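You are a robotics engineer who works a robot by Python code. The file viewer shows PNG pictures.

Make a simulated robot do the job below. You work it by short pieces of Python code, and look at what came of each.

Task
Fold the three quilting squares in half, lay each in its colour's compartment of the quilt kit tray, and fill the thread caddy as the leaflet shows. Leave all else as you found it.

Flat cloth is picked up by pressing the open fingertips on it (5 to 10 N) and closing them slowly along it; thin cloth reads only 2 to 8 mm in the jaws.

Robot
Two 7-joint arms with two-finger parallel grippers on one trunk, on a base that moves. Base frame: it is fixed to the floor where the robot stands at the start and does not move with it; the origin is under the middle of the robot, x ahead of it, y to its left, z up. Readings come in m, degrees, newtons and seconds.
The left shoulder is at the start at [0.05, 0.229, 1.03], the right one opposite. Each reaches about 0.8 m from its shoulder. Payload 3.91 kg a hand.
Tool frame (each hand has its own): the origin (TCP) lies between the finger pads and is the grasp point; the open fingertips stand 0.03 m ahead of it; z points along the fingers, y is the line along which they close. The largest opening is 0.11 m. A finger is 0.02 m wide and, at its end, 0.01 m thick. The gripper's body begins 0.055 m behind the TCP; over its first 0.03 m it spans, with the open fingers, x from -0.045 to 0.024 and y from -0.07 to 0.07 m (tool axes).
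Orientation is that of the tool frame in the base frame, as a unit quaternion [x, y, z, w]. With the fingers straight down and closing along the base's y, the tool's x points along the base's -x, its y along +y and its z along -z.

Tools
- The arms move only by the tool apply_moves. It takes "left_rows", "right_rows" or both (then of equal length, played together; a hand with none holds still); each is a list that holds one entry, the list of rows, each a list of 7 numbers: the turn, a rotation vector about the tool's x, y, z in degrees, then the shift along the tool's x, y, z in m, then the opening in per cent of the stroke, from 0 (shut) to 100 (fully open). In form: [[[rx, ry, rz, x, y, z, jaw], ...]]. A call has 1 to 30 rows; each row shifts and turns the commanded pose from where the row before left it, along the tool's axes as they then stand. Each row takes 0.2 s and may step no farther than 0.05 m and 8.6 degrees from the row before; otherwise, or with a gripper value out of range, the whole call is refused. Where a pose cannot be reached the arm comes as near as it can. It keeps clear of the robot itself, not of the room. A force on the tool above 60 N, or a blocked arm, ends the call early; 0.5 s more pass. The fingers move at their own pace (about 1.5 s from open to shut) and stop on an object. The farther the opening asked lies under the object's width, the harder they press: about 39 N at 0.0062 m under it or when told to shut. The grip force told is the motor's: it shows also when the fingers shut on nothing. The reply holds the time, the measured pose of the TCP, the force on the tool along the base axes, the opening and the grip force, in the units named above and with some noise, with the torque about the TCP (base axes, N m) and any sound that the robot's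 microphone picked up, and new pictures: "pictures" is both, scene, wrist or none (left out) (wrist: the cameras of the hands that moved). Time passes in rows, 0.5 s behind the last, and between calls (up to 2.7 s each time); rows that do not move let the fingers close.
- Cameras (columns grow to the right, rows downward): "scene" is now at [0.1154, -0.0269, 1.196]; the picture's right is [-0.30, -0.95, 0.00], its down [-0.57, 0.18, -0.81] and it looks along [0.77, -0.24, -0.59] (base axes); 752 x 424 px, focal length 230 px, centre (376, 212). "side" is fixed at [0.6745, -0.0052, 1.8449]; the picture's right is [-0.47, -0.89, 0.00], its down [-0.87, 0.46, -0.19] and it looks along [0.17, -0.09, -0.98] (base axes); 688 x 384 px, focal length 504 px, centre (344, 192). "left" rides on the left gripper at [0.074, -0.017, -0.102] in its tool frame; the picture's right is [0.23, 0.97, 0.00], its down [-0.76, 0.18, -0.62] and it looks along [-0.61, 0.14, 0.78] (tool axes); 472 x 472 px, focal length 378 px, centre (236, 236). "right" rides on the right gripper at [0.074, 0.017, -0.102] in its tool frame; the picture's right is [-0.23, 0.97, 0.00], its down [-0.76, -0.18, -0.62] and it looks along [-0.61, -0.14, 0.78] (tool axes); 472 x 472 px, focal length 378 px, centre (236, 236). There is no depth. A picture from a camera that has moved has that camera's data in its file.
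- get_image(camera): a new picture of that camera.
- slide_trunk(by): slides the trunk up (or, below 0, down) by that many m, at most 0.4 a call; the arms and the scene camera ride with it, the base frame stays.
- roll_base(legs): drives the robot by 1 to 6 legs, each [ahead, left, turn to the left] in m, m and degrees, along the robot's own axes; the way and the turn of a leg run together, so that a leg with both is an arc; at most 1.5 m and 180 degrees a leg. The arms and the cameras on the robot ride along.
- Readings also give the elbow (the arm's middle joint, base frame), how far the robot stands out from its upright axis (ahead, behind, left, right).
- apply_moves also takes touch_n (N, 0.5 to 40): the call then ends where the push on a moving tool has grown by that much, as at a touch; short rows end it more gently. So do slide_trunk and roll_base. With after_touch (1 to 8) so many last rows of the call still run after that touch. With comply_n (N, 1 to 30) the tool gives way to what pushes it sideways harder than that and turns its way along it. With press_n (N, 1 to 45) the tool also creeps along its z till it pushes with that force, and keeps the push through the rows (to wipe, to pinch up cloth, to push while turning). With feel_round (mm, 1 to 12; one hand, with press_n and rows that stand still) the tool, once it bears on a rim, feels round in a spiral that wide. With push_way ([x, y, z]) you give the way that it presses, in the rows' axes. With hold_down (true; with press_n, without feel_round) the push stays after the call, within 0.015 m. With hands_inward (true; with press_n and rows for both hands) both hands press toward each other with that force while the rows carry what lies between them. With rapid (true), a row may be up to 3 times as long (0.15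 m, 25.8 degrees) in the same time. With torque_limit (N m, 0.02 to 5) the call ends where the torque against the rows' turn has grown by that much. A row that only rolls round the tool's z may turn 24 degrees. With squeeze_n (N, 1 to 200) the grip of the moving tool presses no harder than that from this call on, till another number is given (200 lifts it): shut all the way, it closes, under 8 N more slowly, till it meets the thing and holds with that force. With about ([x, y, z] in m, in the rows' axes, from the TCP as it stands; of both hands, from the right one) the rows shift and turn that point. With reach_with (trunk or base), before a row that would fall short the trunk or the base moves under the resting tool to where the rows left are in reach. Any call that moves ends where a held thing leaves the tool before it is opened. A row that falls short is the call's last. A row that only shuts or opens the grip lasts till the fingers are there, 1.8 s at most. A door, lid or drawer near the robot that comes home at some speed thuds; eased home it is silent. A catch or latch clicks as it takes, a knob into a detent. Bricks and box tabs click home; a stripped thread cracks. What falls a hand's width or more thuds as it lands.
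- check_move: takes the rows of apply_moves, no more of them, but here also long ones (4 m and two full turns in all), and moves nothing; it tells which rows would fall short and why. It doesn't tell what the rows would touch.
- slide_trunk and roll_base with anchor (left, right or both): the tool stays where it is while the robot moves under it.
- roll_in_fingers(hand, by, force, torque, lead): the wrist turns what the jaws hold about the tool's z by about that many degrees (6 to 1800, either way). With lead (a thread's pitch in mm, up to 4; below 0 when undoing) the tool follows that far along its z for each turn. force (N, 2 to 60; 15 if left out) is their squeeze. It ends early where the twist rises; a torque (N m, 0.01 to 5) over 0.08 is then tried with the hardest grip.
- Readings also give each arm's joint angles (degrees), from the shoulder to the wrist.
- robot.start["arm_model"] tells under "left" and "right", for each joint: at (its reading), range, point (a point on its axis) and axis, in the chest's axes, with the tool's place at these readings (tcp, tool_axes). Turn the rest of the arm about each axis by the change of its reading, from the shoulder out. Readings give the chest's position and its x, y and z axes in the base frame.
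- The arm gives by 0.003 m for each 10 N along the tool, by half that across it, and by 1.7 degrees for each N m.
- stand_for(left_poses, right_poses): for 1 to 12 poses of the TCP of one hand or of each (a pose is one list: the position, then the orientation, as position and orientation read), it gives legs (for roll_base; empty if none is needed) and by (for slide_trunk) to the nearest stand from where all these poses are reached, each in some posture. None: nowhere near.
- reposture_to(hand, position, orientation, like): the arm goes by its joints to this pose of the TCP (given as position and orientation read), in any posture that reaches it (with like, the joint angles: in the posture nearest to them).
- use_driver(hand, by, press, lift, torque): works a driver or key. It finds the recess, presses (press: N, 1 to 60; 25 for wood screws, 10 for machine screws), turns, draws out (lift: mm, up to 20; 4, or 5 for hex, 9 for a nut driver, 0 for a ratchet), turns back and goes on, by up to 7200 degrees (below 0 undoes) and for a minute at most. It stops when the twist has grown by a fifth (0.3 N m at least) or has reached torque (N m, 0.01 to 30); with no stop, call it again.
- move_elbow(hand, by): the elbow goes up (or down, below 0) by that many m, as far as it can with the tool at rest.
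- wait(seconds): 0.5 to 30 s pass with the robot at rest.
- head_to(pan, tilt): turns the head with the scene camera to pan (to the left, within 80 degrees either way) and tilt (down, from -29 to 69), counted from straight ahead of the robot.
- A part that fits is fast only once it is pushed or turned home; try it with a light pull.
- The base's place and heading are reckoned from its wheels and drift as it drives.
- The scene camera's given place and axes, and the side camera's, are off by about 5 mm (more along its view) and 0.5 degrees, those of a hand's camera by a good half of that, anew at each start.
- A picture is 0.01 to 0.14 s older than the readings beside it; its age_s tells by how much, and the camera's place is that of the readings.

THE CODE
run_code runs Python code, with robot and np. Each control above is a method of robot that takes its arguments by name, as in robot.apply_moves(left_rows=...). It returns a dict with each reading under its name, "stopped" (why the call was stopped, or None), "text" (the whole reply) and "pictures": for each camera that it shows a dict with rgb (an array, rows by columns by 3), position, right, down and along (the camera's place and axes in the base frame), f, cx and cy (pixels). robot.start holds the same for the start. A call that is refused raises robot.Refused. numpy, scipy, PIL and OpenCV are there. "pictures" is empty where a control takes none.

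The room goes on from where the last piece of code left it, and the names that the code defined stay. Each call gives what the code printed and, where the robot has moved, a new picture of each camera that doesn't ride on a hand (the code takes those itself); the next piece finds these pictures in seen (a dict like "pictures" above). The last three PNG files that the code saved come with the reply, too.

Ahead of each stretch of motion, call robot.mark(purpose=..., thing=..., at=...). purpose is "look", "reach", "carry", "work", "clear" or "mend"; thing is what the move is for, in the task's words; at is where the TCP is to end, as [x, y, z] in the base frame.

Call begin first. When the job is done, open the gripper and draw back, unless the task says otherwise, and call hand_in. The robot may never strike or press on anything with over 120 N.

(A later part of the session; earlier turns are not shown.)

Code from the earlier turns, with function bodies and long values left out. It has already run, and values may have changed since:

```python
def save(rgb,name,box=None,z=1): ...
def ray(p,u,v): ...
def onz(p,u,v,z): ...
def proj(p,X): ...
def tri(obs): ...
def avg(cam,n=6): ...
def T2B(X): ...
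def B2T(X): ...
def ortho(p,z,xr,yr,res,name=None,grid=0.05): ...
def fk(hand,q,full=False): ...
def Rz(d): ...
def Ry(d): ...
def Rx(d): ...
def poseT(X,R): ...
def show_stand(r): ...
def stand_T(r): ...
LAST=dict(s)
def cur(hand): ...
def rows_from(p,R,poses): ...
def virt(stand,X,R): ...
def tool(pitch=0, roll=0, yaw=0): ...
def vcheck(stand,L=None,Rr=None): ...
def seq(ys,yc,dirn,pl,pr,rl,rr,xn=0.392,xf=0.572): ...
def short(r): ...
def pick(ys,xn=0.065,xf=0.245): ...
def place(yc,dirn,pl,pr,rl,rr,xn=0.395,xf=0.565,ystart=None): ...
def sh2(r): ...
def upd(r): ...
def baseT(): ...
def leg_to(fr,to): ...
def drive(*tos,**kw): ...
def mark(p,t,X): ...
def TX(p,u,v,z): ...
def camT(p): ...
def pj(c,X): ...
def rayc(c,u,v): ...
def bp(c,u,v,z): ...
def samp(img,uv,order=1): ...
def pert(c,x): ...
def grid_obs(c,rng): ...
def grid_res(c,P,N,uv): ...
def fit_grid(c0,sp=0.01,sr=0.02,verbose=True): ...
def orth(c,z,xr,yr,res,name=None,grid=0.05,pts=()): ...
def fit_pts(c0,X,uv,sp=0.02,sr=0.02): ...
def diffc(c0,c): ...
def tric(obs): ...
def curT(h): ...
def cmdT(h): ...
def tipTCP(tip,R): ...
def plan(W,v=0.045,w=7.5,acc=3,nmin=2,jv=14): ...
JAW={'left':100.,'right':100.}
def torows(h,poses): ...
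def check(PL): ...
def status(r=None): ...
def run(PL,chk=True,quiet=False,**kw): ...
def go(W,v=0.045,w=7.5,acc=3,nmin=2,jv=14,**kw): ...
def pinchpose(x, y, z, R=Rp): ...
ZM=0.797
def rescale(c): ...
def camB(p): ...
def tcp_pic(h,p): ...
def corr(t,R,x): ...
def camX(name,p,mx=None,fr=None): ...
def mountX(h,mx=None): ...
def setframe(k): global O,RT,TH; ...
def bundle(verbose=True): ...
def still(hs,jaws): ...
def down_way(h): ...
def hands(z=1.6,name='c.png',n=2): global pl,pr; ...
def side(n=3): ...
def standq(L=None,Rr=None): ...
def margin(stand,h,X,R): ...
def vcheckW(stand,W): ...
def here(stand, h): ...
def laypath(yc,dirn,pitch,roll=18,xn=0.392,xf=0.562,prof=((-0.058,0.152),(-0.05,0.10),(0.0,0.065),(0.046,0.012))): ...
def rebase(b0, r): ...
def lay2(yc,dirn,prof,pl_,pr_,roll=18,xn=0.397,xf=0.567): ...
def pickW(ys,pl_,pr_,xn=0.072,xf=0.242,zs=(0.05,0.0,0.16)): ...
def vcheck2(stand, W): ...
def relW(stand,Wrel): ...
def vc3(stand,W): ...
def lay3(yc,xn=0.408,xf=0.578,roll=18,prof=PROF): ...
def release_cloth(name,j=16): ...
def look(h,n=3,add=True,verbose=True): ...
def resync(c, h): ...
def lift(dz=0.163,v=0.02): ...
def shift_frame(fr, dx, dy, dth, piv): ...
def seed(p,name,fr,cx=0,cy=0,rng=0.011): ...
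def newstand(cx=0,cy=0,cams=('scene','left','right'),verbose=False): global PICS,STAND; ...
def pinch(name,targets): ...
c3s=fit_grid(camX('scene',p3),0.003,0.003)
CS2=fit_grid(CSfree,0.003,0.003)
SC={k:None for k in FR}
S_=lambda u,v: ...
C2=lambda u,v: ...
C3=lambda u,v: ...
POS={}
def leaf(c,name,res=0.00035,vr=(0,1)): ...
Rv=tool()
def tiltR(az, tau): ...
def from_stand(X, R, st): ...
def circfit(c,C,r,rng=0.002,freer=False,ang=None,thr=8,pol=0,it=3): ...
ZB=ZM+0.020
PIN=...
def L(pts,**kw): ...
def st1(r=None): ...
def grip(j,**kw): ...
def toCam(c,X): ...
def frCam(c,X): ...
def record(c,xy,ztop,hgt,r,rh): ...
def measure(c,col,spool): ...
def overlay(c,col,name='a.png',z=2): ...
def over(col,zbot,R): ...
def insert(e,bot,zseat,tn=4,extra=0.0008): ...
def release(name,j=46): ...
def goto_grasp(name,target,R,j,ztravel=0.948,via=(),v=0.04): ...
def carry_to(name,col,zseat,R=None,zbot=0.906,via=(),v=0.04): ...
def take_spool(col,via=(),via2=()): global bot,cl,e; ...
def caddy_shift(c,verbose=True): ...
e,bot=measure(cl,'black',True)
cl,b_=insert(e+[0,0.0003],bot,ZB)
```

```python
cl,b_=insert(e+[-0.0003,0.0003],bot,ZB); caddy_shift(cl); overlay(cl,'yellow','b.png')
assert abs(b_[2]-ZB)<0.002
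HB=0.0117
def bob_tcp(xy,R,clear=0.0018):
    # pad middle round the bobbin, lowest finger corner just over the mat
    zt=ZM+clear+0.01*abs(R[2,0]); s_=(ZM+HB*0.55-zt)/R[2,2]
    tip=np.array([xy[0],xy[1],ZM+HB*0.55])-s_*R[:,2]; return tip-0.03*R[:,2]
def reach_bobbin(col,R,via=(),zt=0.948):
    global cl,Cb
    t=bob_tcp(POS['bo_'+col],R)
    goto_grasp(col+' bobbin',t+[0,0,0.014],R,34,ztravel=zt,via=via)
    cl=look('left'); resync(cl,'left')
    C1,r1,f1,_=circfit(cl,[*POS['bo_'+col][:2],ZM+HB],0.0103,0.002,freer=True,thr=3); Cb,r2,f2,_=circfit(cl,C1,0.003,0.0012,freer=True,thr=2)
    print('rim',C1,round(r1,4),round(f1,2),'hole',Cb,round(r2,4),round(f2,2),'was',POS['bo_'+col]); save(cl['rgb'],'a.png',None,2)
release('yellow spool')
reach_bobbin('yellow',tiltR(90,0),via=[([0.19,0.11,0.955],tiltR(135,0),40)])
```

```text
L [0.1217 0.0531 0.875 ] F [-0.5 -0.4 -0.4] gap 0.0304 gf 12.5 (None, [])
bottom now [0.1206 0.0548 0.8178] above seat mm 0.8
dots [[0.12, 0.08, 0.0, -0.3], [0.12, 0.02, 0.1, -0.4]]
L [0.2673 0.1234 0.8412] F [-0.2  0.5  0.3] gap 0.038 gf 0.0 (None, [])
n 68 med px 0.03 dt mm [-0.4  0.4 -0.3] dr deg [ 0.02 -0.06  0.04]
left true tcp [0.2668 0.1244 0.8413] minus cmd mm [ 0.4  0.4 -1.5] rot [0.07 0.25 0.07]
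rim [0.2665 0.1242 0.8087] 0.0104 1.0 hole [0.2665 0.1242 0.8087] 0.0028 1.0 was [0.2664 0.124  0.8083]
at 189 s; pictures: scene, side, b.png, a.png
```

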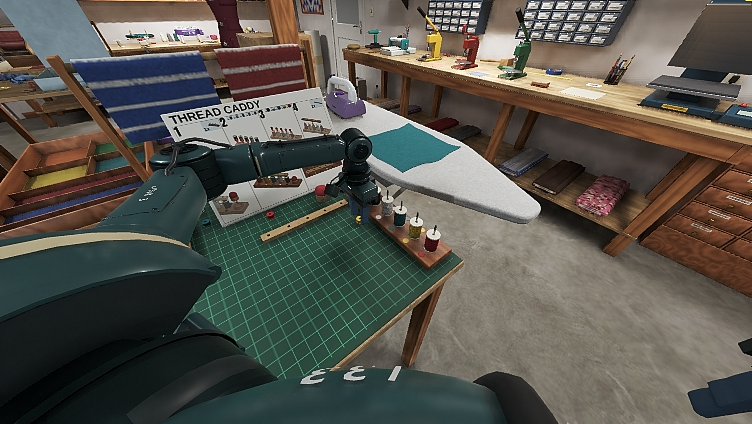

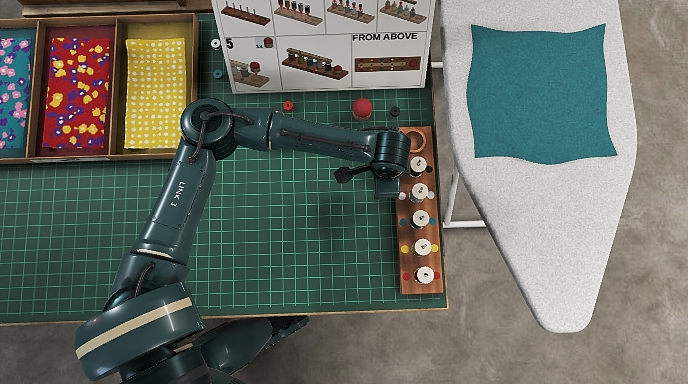

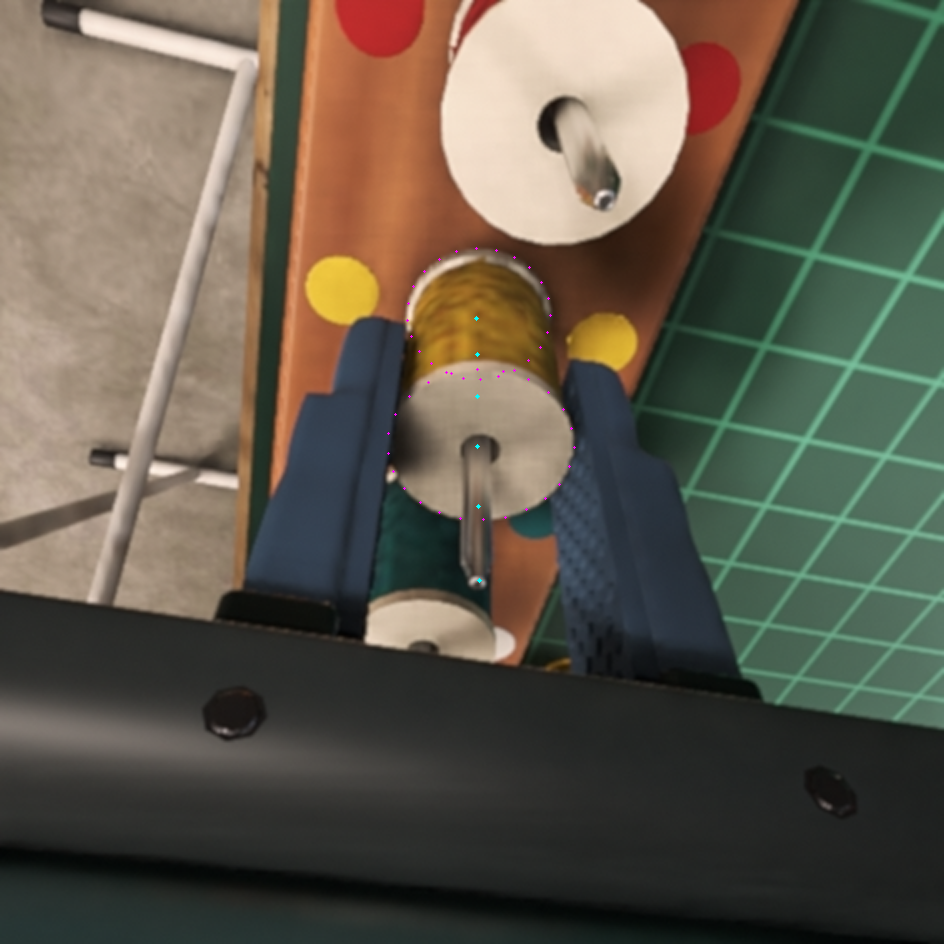

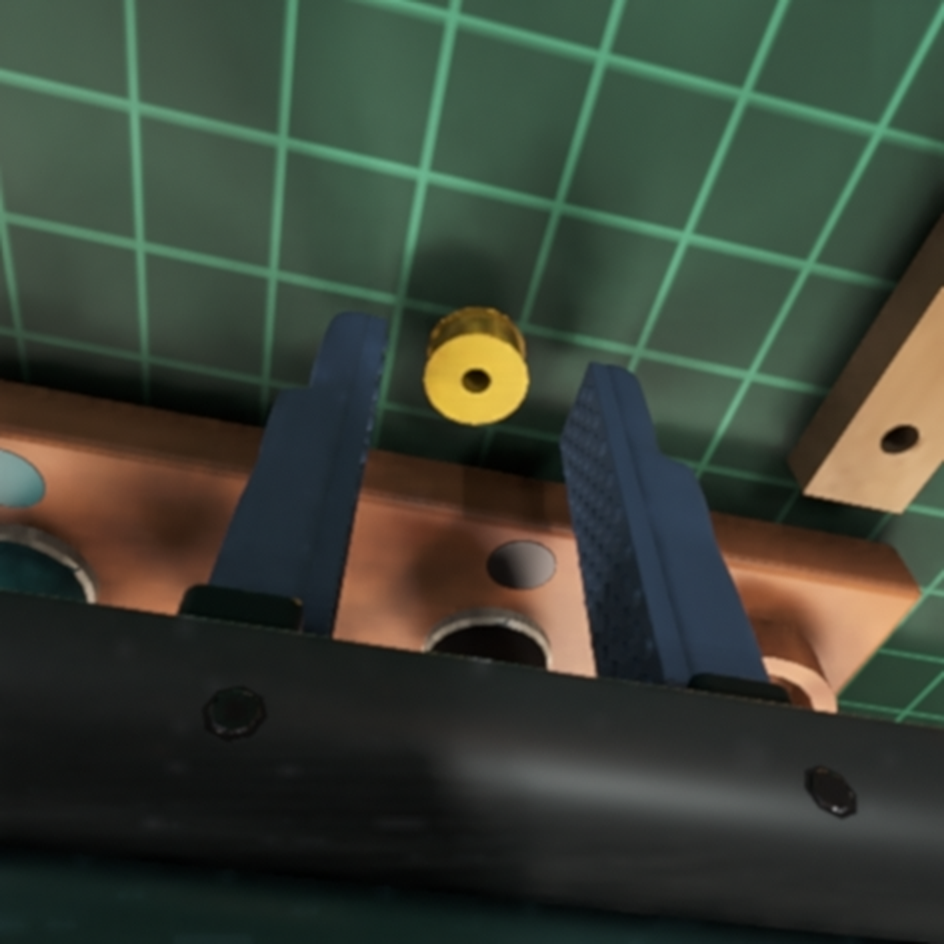

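```python
ZS=ZB+0.05
def take_bobbin(col,R,Rplace,via=()):
    global cl,e,bot
    t=bob_tcp(Cb,R)
    r=L([(t,R,34)],v=0.01,acc=1,quiet=True); st1(r)
    grip(0,squeeze_n=10); assert 0.017<LAST['left_finger_gap']<0.023
    cl=look('left'); resync(cl,'left'); record(cl,Cb[:2],ZM+HB,HB,0.0104,0.0029)
    carry_to(col+' bobbin',col,ZS,R=Rplace,zbot=0.905,via=via)
    cl=look('left'); e,bot=measure(cl,col,True); overlay(cl,col)
take_bobbin('yellow',tiltR(90,0),Rv,via=[([0.19,0.085,0.948],tiltR(135,0),0)])
```

```text
L [0.2666 0.1226 0.8291] F [-0.8 -0.6  3.1] gap 0.038 gf 0.1 (None, [])
L [0.2662 0.1228 0.829 ] F [-0.7  0.1  4. ] gap 0.0194 gf 9.2 (None, [])
n 61 med px 0.03 dt mm [-0.1  0.   0.4] dr deg [ 0.01 -0.   -0.06]
left true tcp [0.2658 0.1241 0.8291] minus cmd mm [-0.7 -0.1  0.3] rot [-0.12 -0.03  0.11]
rim [0.2661 0.1242 0.8087] 0.78 hole [0.2661 0.1242 0.8087] 1.0
bottom in tool [0.0001 0.0003 0.0321]
L [0.1207 0.052  0.9359] F [ 0.2  0.2 -0.1] gap 0.0194 gf 9.1 (None, [])
n 206 med px 0.02 dt mm [0.8 0.4 0.1] dr deg [0.02 0.01 0.01]
left true tcp [0.1217 0.0536 0.9374] minus cmd mm [ 0.2 -0.6  0.3] rot [ 0.07  0.14 -0.06]
top pred [0.1215 0.0539 0.917 ] rim d [-0.5  0.1] 0.57 hole d [-0.   0.1] 1.0
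bottom rim d [0.7 0.2] 0.83
dots [[0.12, 0.08, -0.0, -0.3], [0.12, 0.02, 0.1, -0.4], [0.18, 0.02, 0.0, -0.3]]
bottom [0.1214 0.0539 0.9053] tilt mm [ 0.05 -0.01] needed mm [-0.08  0.16]
at 196 s; pictures: scene, side, a.png
```

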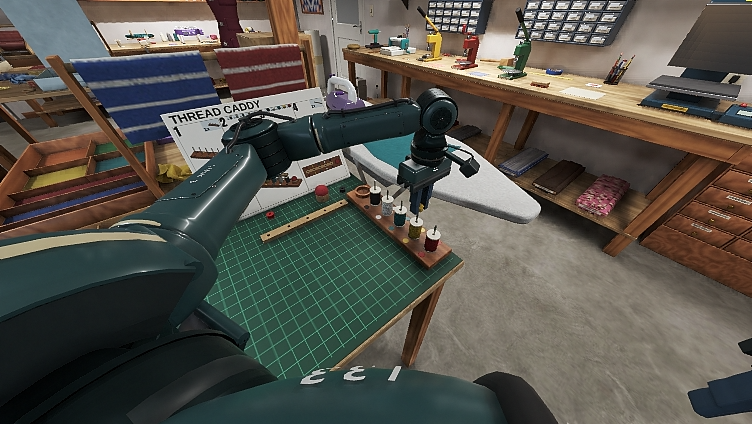

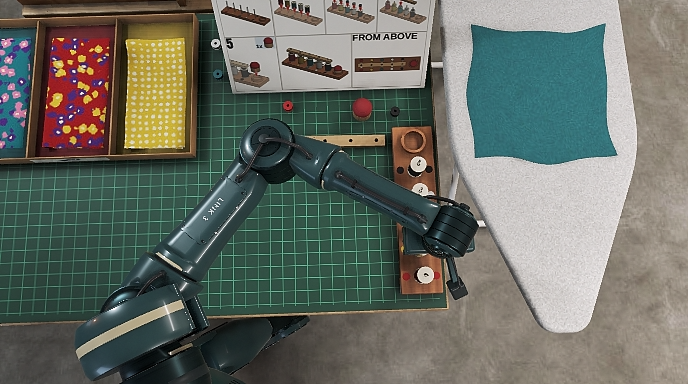

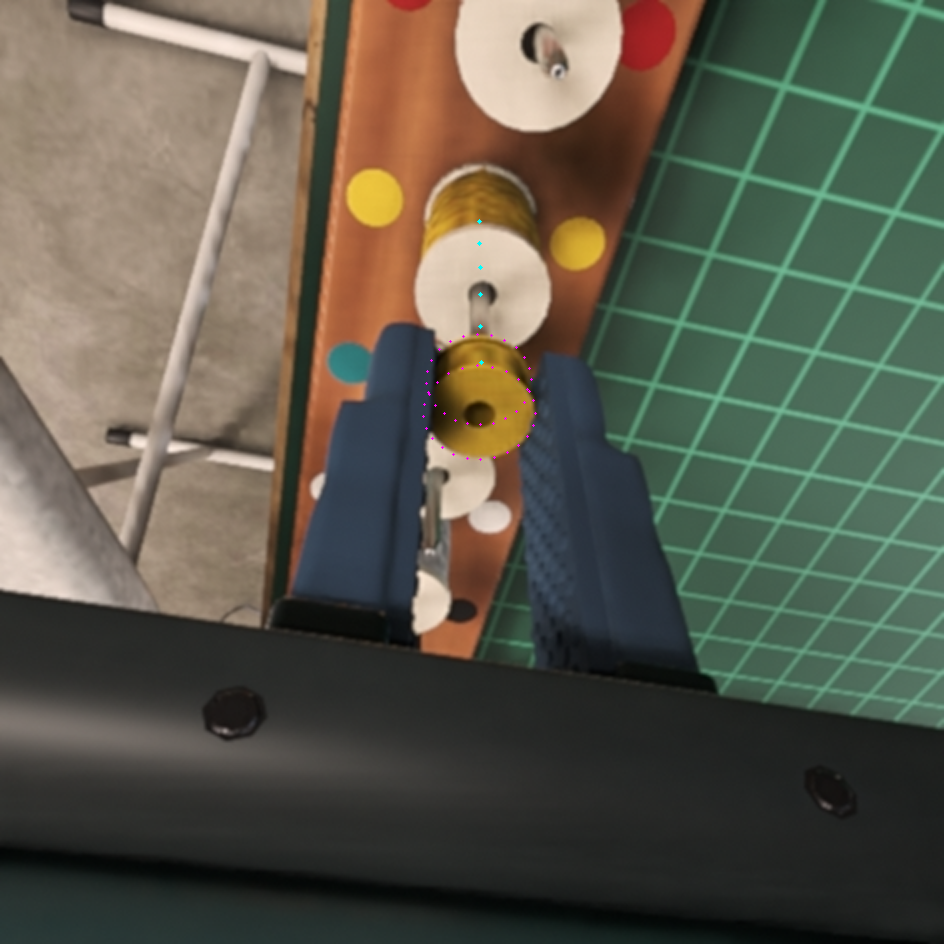

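```python
def bob_tcp(xy,R,clear=0.0038):
    zt=ZM+clear+0.01*abs(R[2,0]); s_=(ZM+HB*0.55-zt)/R[2,2]
    tip=np.array([xy[0],xy[1],ZM+HB*0.55])-s_*R[:,2]; return tip-0.03*R[:,2]
cl,b_=insert(e+[0,0.0002],bot,ZS,tn=3.5,extra=0.0); caddy_shift(cl); overlay(cl,'yellow','b.png')
assert abs(b_[2]-ZS)<0.002
release('yellow bobbin',32)
reach_bobbin('black',Rv)
```

```text
L [0.12   0.0536 0.8982] F [-0.5  1.1  0.9] gap 0.0194 gf 8.9 (None, [])
bottom now [0.1206 0.0541 0.8682] above seat mm 1.2
dots [[0.07, 0.08, 0.0, -0.6], [0.12, 0.08, -0.1, -0.3], [0.12, 0.02, 0.1, -0.4]]
L [0.4203 0.0869 0.8421] F [ 0.2 -0.1  0. ] gap 0.0371 gf 0.0 (None, [])
n 45 med px 0.04 dt mm [ 1.2 -0.5 -0.4] dr deg [ 0.    0.04 -0.03]
left true tcp [0.4228 0.0878 0.8431] minus cmd mm [ 2.4  0.8 -1.7] rot [-0.03  0.17  0.06]
rim [0.4202 0.087  0.8087] 0.0101 0.93 hole [0.4203 0.087  0.8087] 0.0029 1.0 was [0.4205 0.087  0.8084]
at 201 s; pictures: scene, side, b.png, a.png
```

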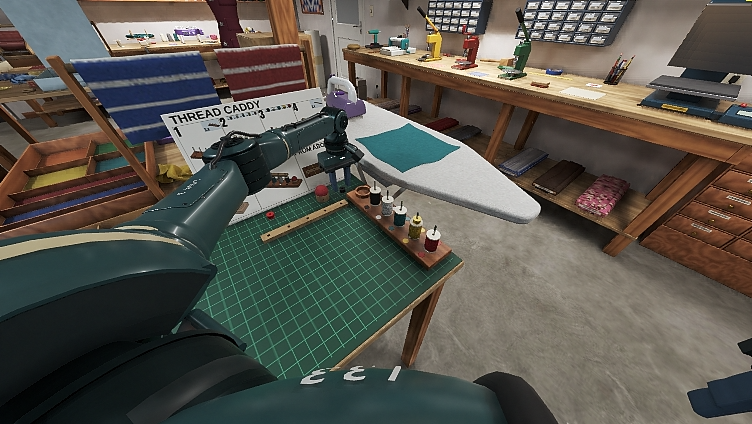

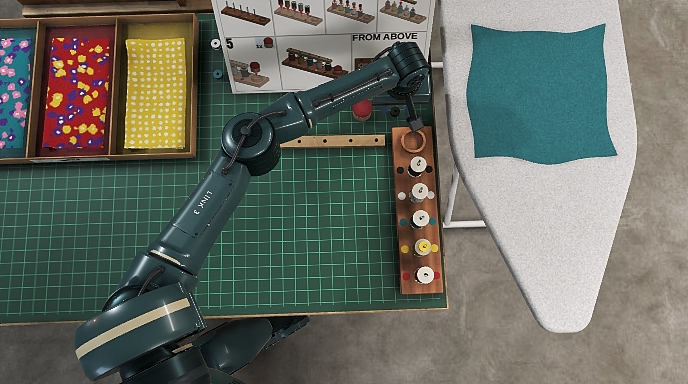

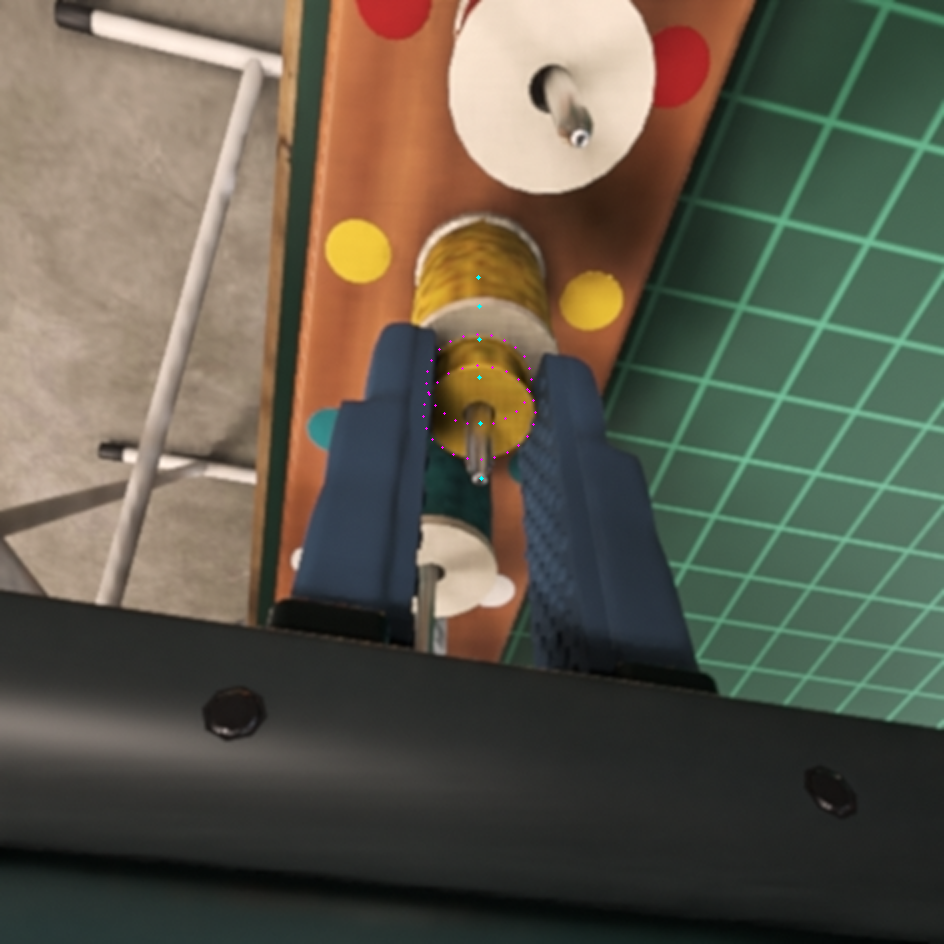

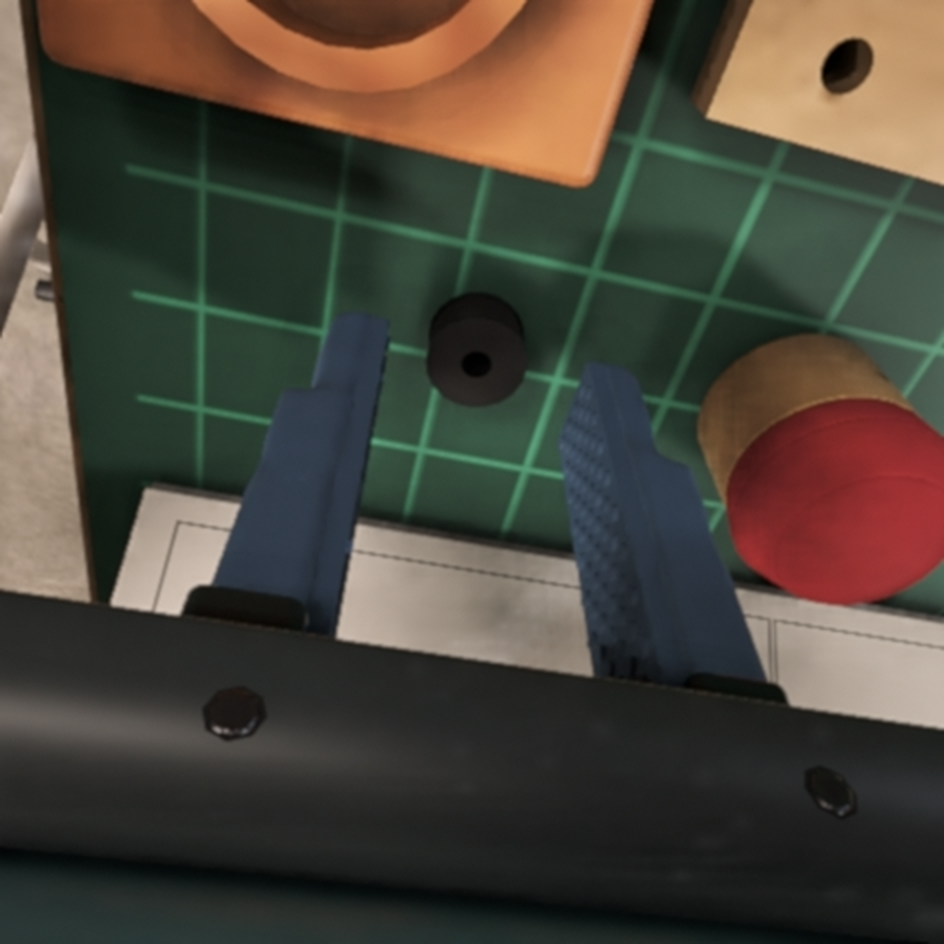

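```python
CUSHVIEW=cl
take_bobbin('black',Rv,Rv)
```

```text
L [0.4185 0.0863 0.83  ] F [ 0.3  0.3 -0.2] gap 0.0371 gf 0.1 (None, [])
L [0.4185 0.0861 0.83  ] F [0.8 0.2 0.8] gap 0.0195 gf 8.9 (None, [])
n 42 med px 0.04 dt mm [ 0.1  0.7 -0.8] dr deg [ 0.05 -0.03  0.02]
left true tcp [0.42   0.0866 0.8308] minus cmd mm [-0.3 -0.4 -0. ] rot [-0.05  0.14  0.09]
rim [0.4203 0.0867 0.8087] 0.48 hole [0.4206 0.0869 0.8087] 1.0
bottom in tool [-0.0007  0.0003  0.0338]
L [0.2861 0.0555 0.9369] F [-0.4 -0.7 -0.3] gap 0.0195 gf 8.6 (None, [])
n 150 med px 0.02 dt mm [ 0.6 -0.6  0.7] dr deg [-0.02 -0.02 -0.07]
left true tcp [0.2865 0.0552 0.9385] minus cmd mm [ 0.8  1.  -0.3] rot [-0.1   0.07  0.13]
top pred [0.2872 0.0554 0.9164] rim d [-0.4 -0.3] 0.5 hole d [0. 0.] 0.77
bottom rim d [0.7 0.2] 0.92
dots [[0.29, 0.08, -0.2, -0.1], [0.29, 0.02, -0.0, 0.0]]
bottom [0.2872 0.0554 0.9047] tilt mm [-0.01  0.01] needed mm [-0.89 -0.98]
at 206 s; pictures: scene, side, a.png
```

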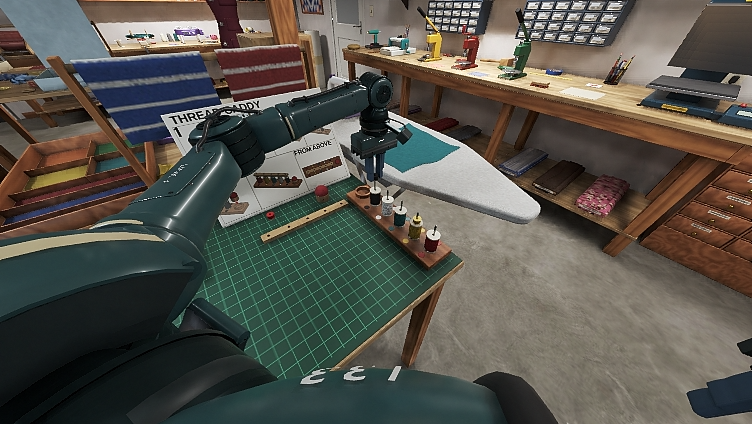

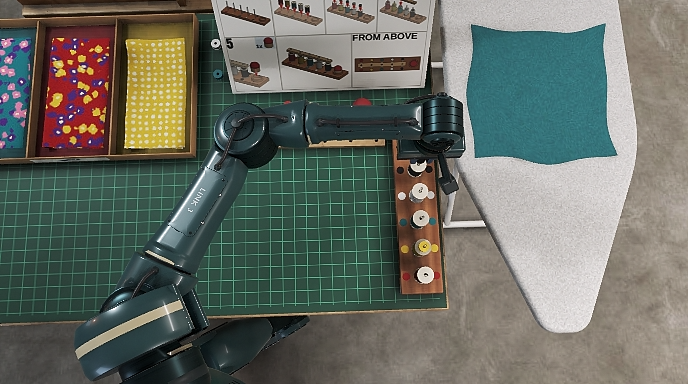

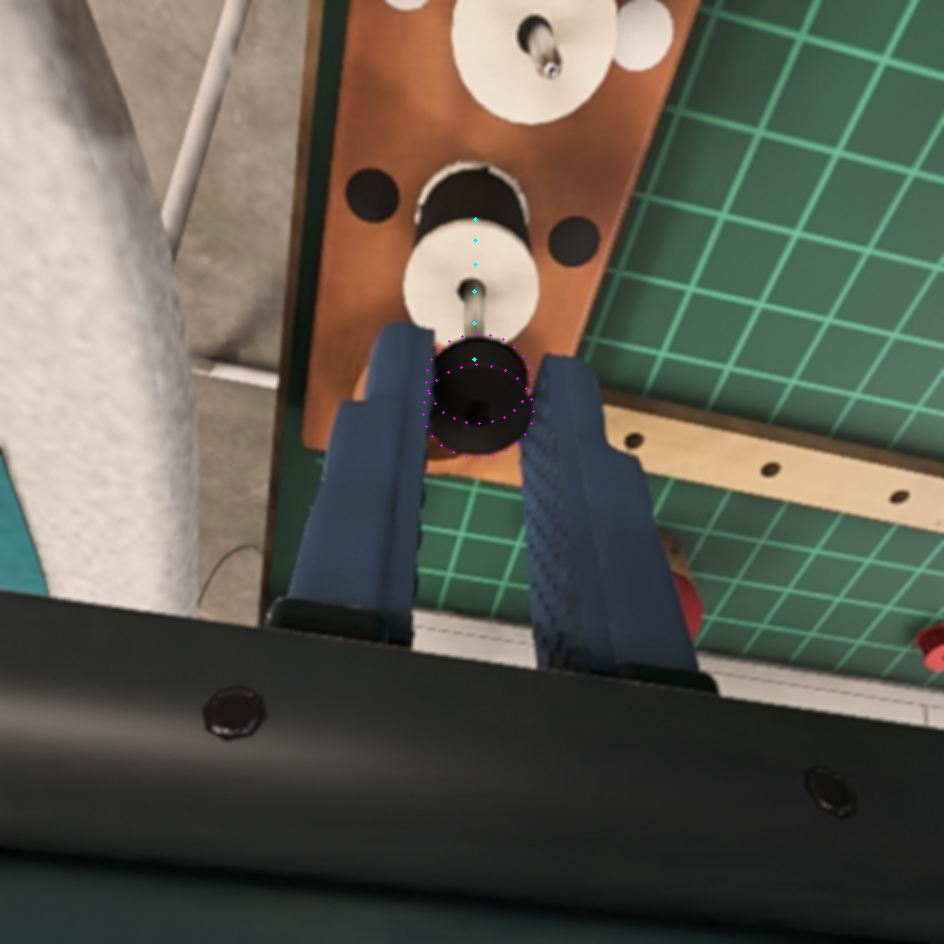

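```python
cl,b_=insert(e+[0.0001,0.0002],bot,ZS,tn=3.5,extra=0.0); caddy_shift(cl); overlay(cl,'black','b.png')
assert abs(b_[2]-ZS)<0.002
release('black bobbin',32)
reach_bobbin('red',Rv)
assert np.abs(Cb[:2]-POS['bo_red'][:2]).max()<0.002
take_bobbin('red',Rv,Rv)
```

```text
L [0.2847 0.0522 0.9028] F [1.7 0.1 1.5] gap 0.0195 gf 8.9 (None, [])
bottom now [0.2857 0.054  0.8689] above seat mm 1.9
dots [[0.29, 0.08, -0.2, -0.1], [0.29, 0.02, -0.0, 0.0]]
L [0.4382 0.318  0.8419] F [-0.3  0.2 -0.6] gap 0.0377 gf 0.0 (None, [])
n 88 med px 0.04 dt mm [ 1.1  0.3 -0.8] dr deg [-0.01  0.01  0.02]
left true tcp [0.4395 0.3193 0.8424] minus cmd mm [-0.9  0.1 -2.4] rot [ 0.27  0.27 -0.04]
rim [0.4404 0.319  0.8087] 0.0103 0.98 hole [0.4404 0.319  0.8087] 0.0028 1.0 was [0.4405 0.3192 0.8089]
L [0.4386 0.3187 0.8317] F [ 0.3 -0.9 -0.1] gap 0.0377 gf 0.1 (None, [])
L [0.4386 0.3187 0.8316] F [ 0.5 -0.1  0.2] gap 0.019 gf 9.2 (None, [])
n 79 med px 0.03 dt mm [ 1.   0.6 -0.5] dr deg [-0.01  0.09 -0.04]
left true tcp [0.4392 0.3196 0.8309] minus cmd mm [-1.2  0.5  0.1] rot [ 0.24  0.26 -0.02]
rim [0.4402 0.3197 0.8087] 0.65 hole [0.4403 0.32   0.8087] 0.97
bottom in tool [-0.0013  0.0002  0.0339]
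L [0.0657 0.0525 0.9393] F [ 0.1 -0.5  0.7] gap 0.019 gf 9.6 (None, [])
n 222 med px 0.02 dt mm [0.2 0.5 1.6] dr deg [-0.04  0.13  0.11]
left true tcp [0.0664 0.0537 0.9407] minus cmd mm [ 1.6 -0.7  1.8] rot [0.25 0.09 0.04]
top pred [0.0676 0.0541 0.9185] rim d [-0.4 -0.2] 0.55 hole d [-0.   0.1] 0.9
bottom rim d [0.6 0.3] 0.81
dots [[0.07, 0.08, 0.0, -0.6], [0.07, 0.02, 0.1, -0.5], [0.12, 0.02, 0.2, -0.4]]
bottom [0.0676 0.0541 0.9068] tilt mm [-0.03 -0.  ] needed mm [-1.38 -0.01]
at 218 s; pictures: scene, side, b.png, a.png
```

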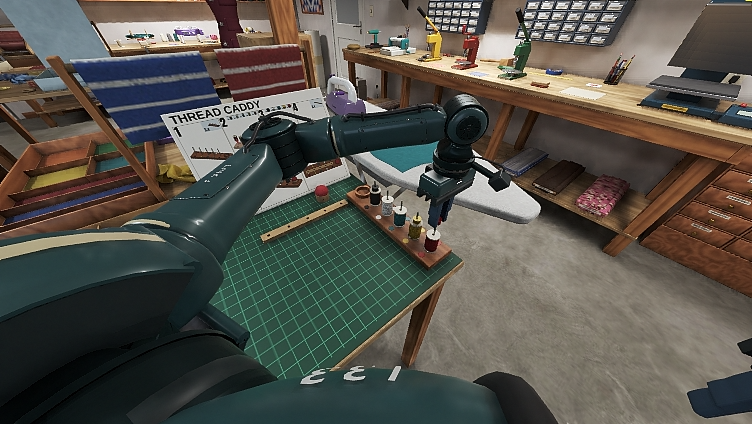

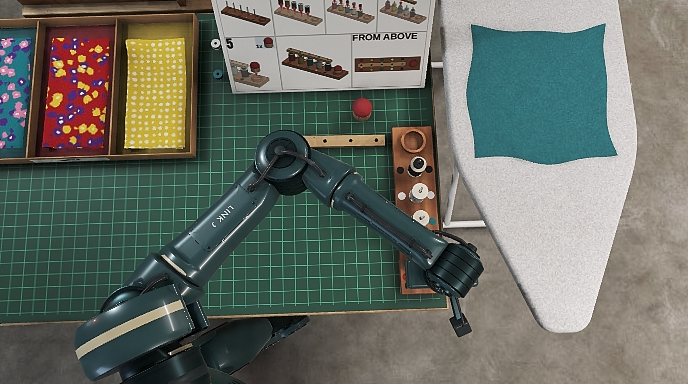

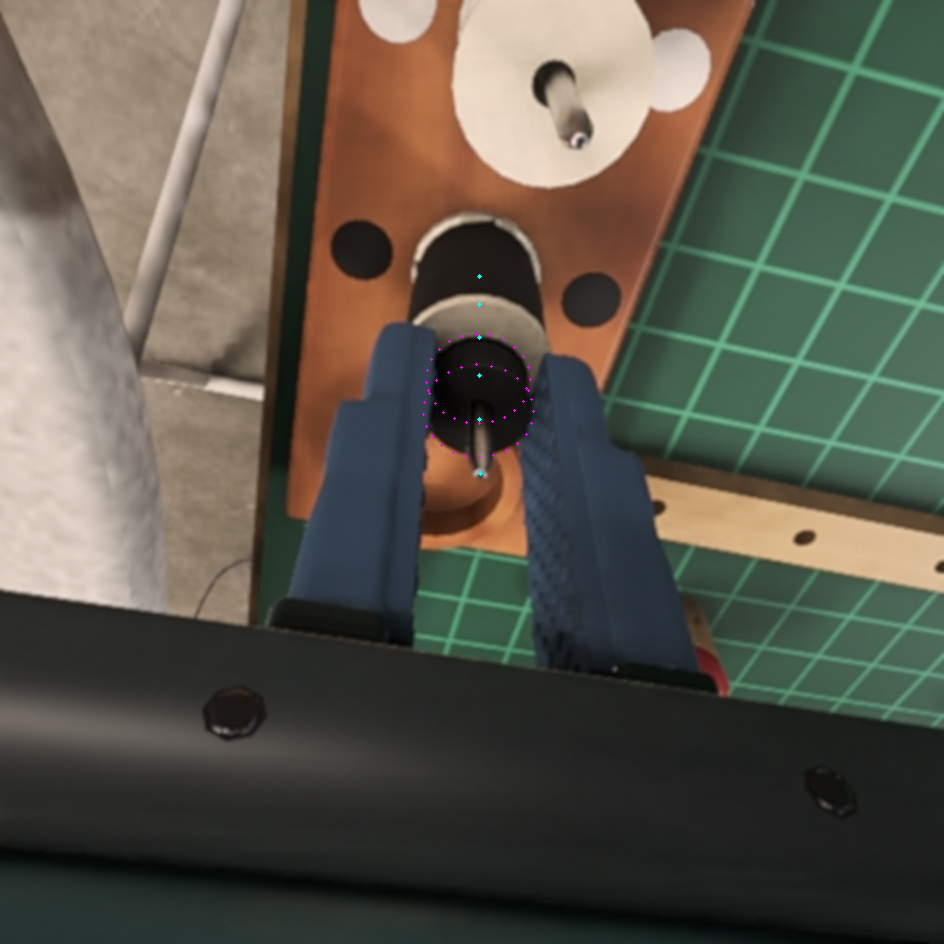

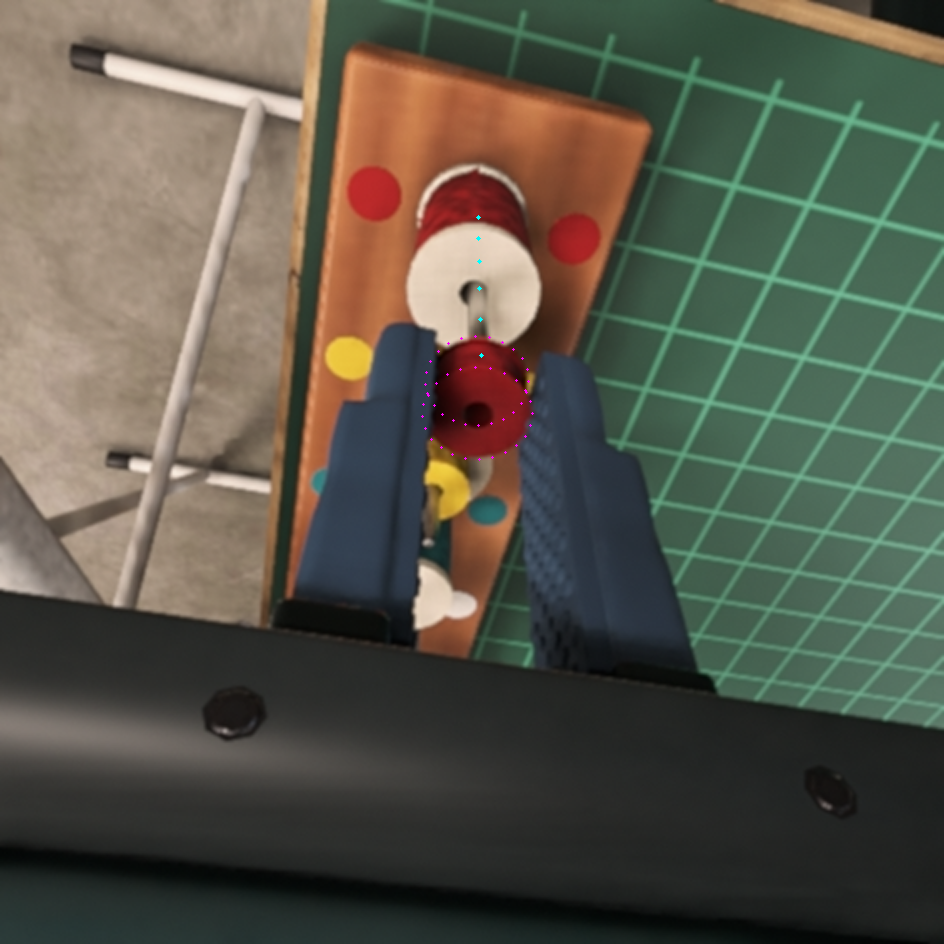

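```python
cl,b_=insert(e+[0.0002,0.0002],bot,ZS,tn=3.5,extra=0.0007); caddy_shift(cl); overlay(cl,'red','b.png')
print('post top',tric([(SC[2],483,8),(c3s,277,8)]))
print('post foot',tric([(SC[2],448.5,146),(c3s,308,149)]))
orth(CS2,ZM+0.006,(0.44,0.76),(0.38,0.66),0.0004,'a.png',grid=0.025)
save(np.hstack([SC[2]['rgb'][0:200,410:530],c3s['rgb'][0:200,240:360]]),'c.png',None,5)
```

```text
L [0.0659 0.0519 0.9012] F [-0.4  0.9  2.6] gap 0.019 gf 9.9 (None, [])
bottom now [0.0664 0.0542 0.8683] above seat mm 1.3
dots [[0.07, 0.08, 0.0, -0.6], [0.07, 0.02, 0.1, -0.5]]
post top (array([0.6991, 0.5602, 1.1769]), [array([-0.4,  1.2]), array([-0.3, -1.3])])
post foot (array([0.7133, 0.5521, 0.7969]), [array([-0.4,  0.8]), array([-0.4, -0.8])])
at 220 s; pictures: scene, side, b.png, a.png, c.png
```

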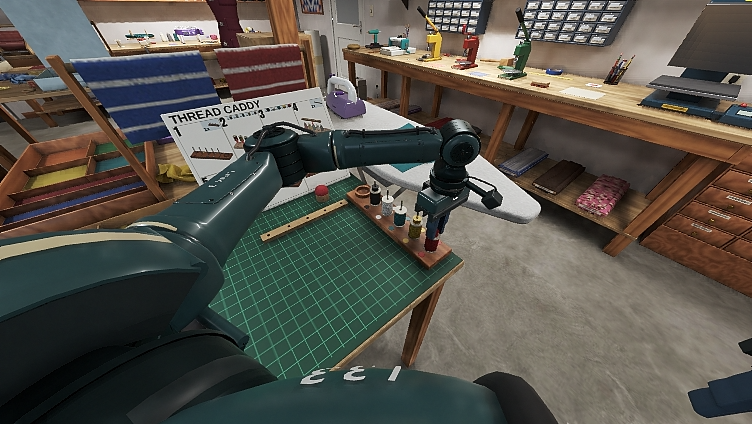

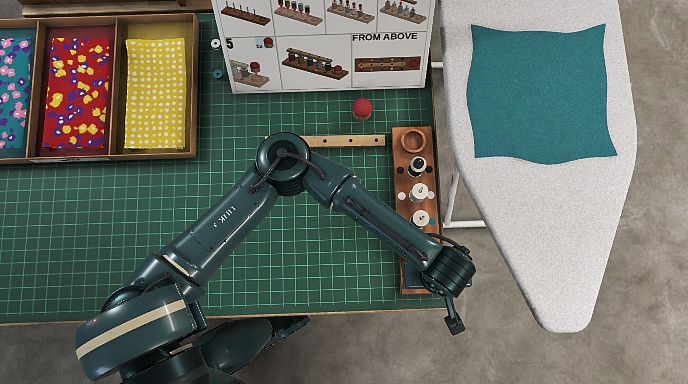

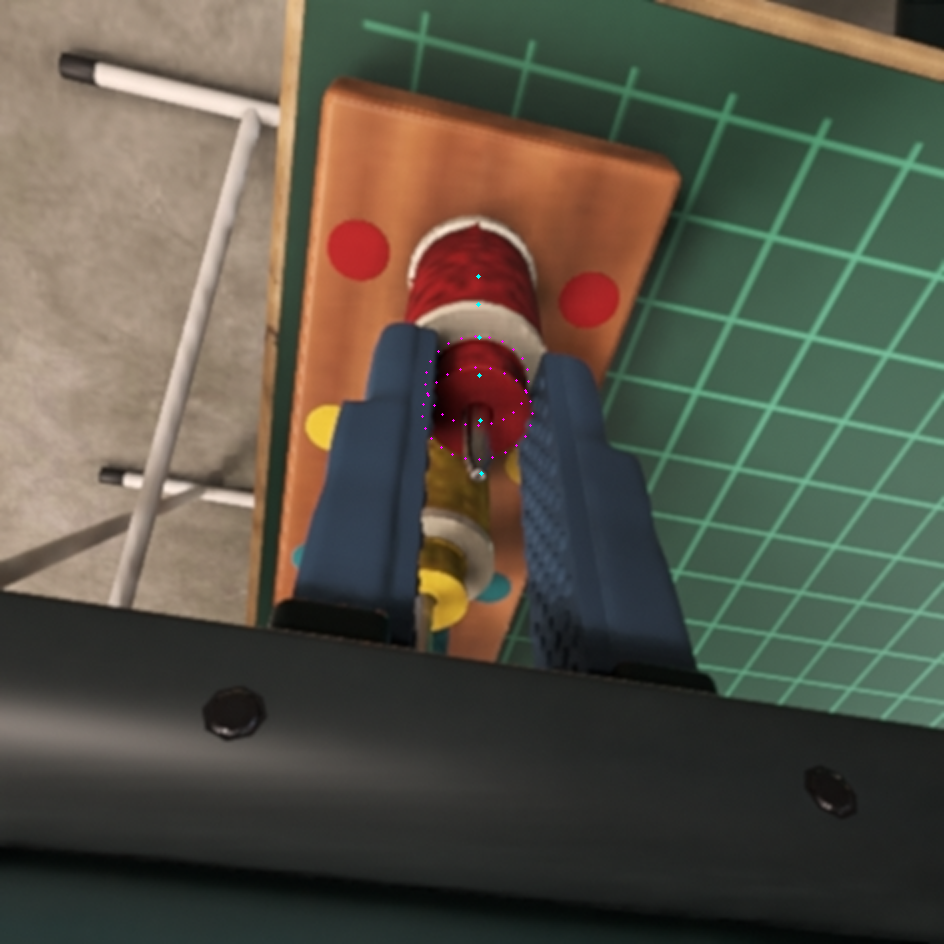

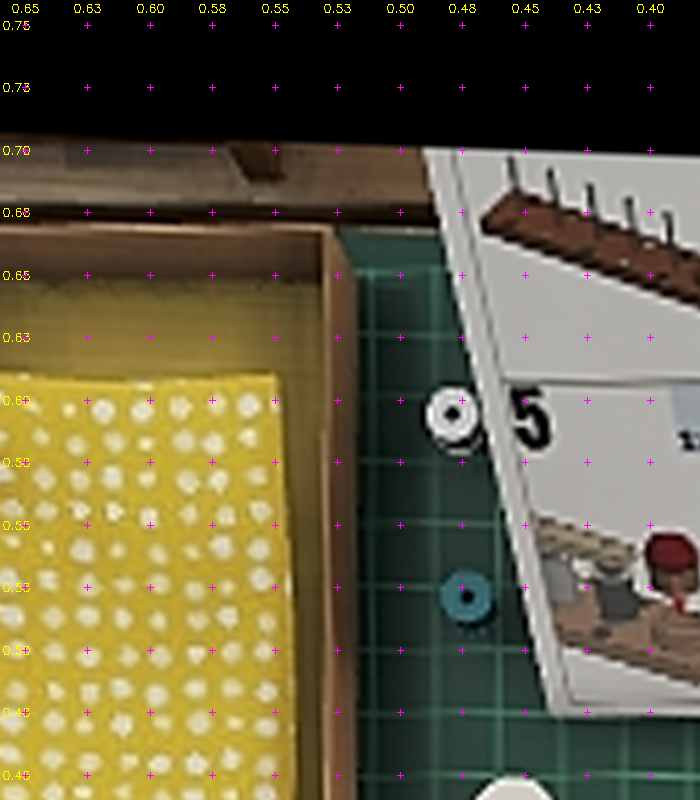

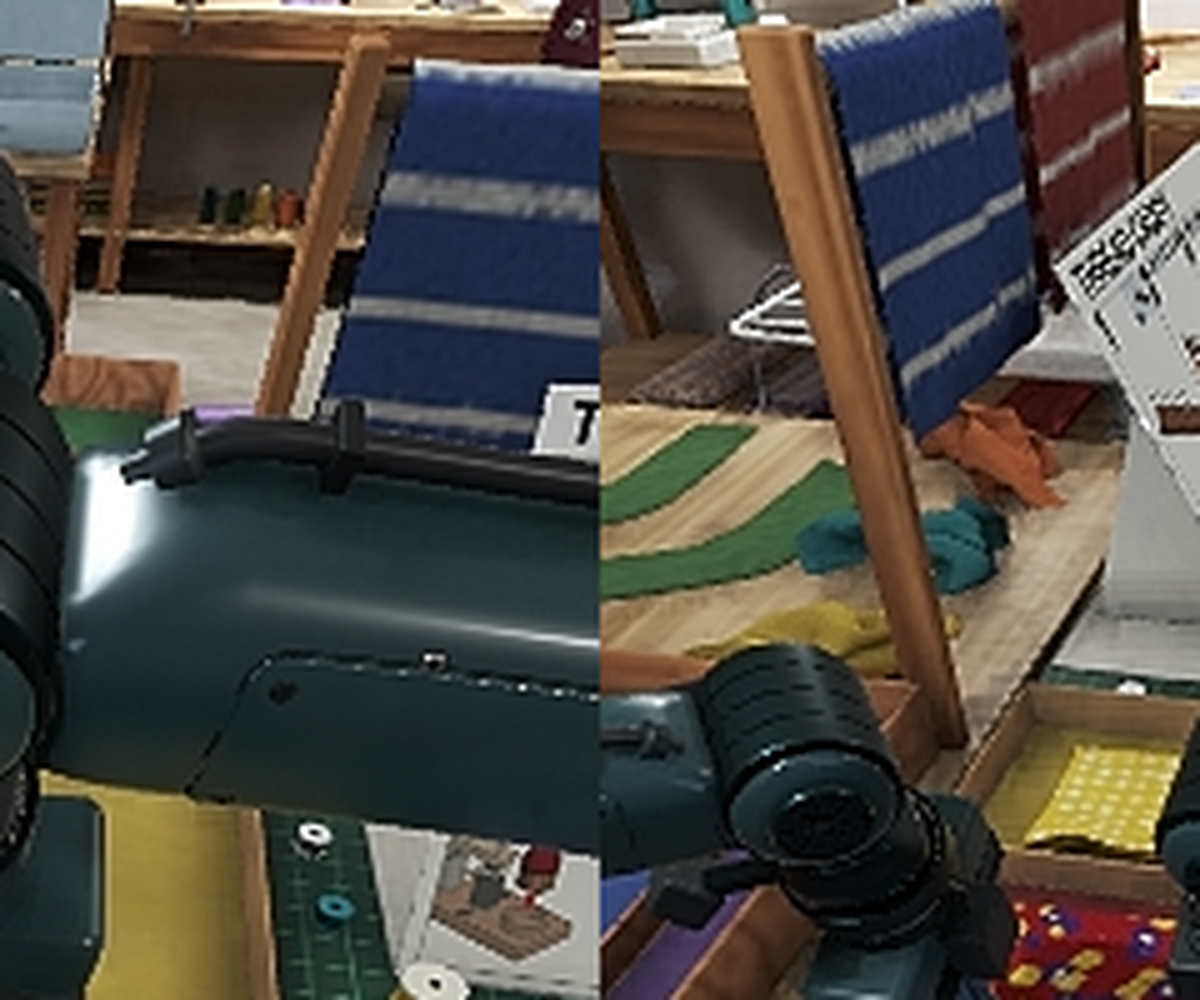

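```python
def reach_bobbin2(col,R):
    global cl,Cb
    t=bob_tcp(POS['bo_'+col],R); p,R0=cmdT('left'); mark('reach',col+' bobbin',t)
    pts=[([p[0],p[1],p[2]+0.04],R0,JAW['left']),([p[0]+0.03,p[1]+0.035,0.955],R0,34),([0.28,0.33,0.955],tiltR(125,17),34),
         ([0.41,0.495,0.93],R,34),([t[0]-0.012,t[1]+0.006,t[2]+0.06],R,34),(t+[0,0,0.016],R,34)]
    r=L(pts,v=0.04,quiet=True); st1(r)
    cl=look('left'); resync(cl,'left')
    C1,r1,f1,_=circfit(cl,[*POS['bo_'+col][:2],ZM+HB],0.0103,0.002,freer=True,thr=3); Cb,r2,f2,_=circfit(cl,C1,0.003,0.0012,freer=True,thr=2)
    print('rim',C1,round(r1,4),round(f1,2),'hole',Cb,round(r2,4),round(f2,2),'was',POS['bo_'+col]); save(cl['rgb'],'a.png',None,2)
Rtl=tiltR(90,23)
release('red bobbin',32)
reach_bobbin2('teal',Rtl)
```

```text
L [0.5184 0.4862 0.8426] F [-0.7  0.   0.3] gap 0.0371 gf 0.0 (None, [])
n 108 med px 0.03 dt mm [ 2.   1.5 -1.2] dr deg [-0.06 -0.11 -0.01]
left true tcp [0.5189 0.4874 0.8436] minus cmd mm [-0.3  3.1 -4.7] rot [-0.27  0.14  0.11]
rim [0.519  0.4718 0.8087] 0.0104 0.98 hole [0.5189 0.4718 0.8087] 0.0027 0.98 was [0.5192 0.472  0.8086]
at 225 s; pictures: scene, side, a.png
```

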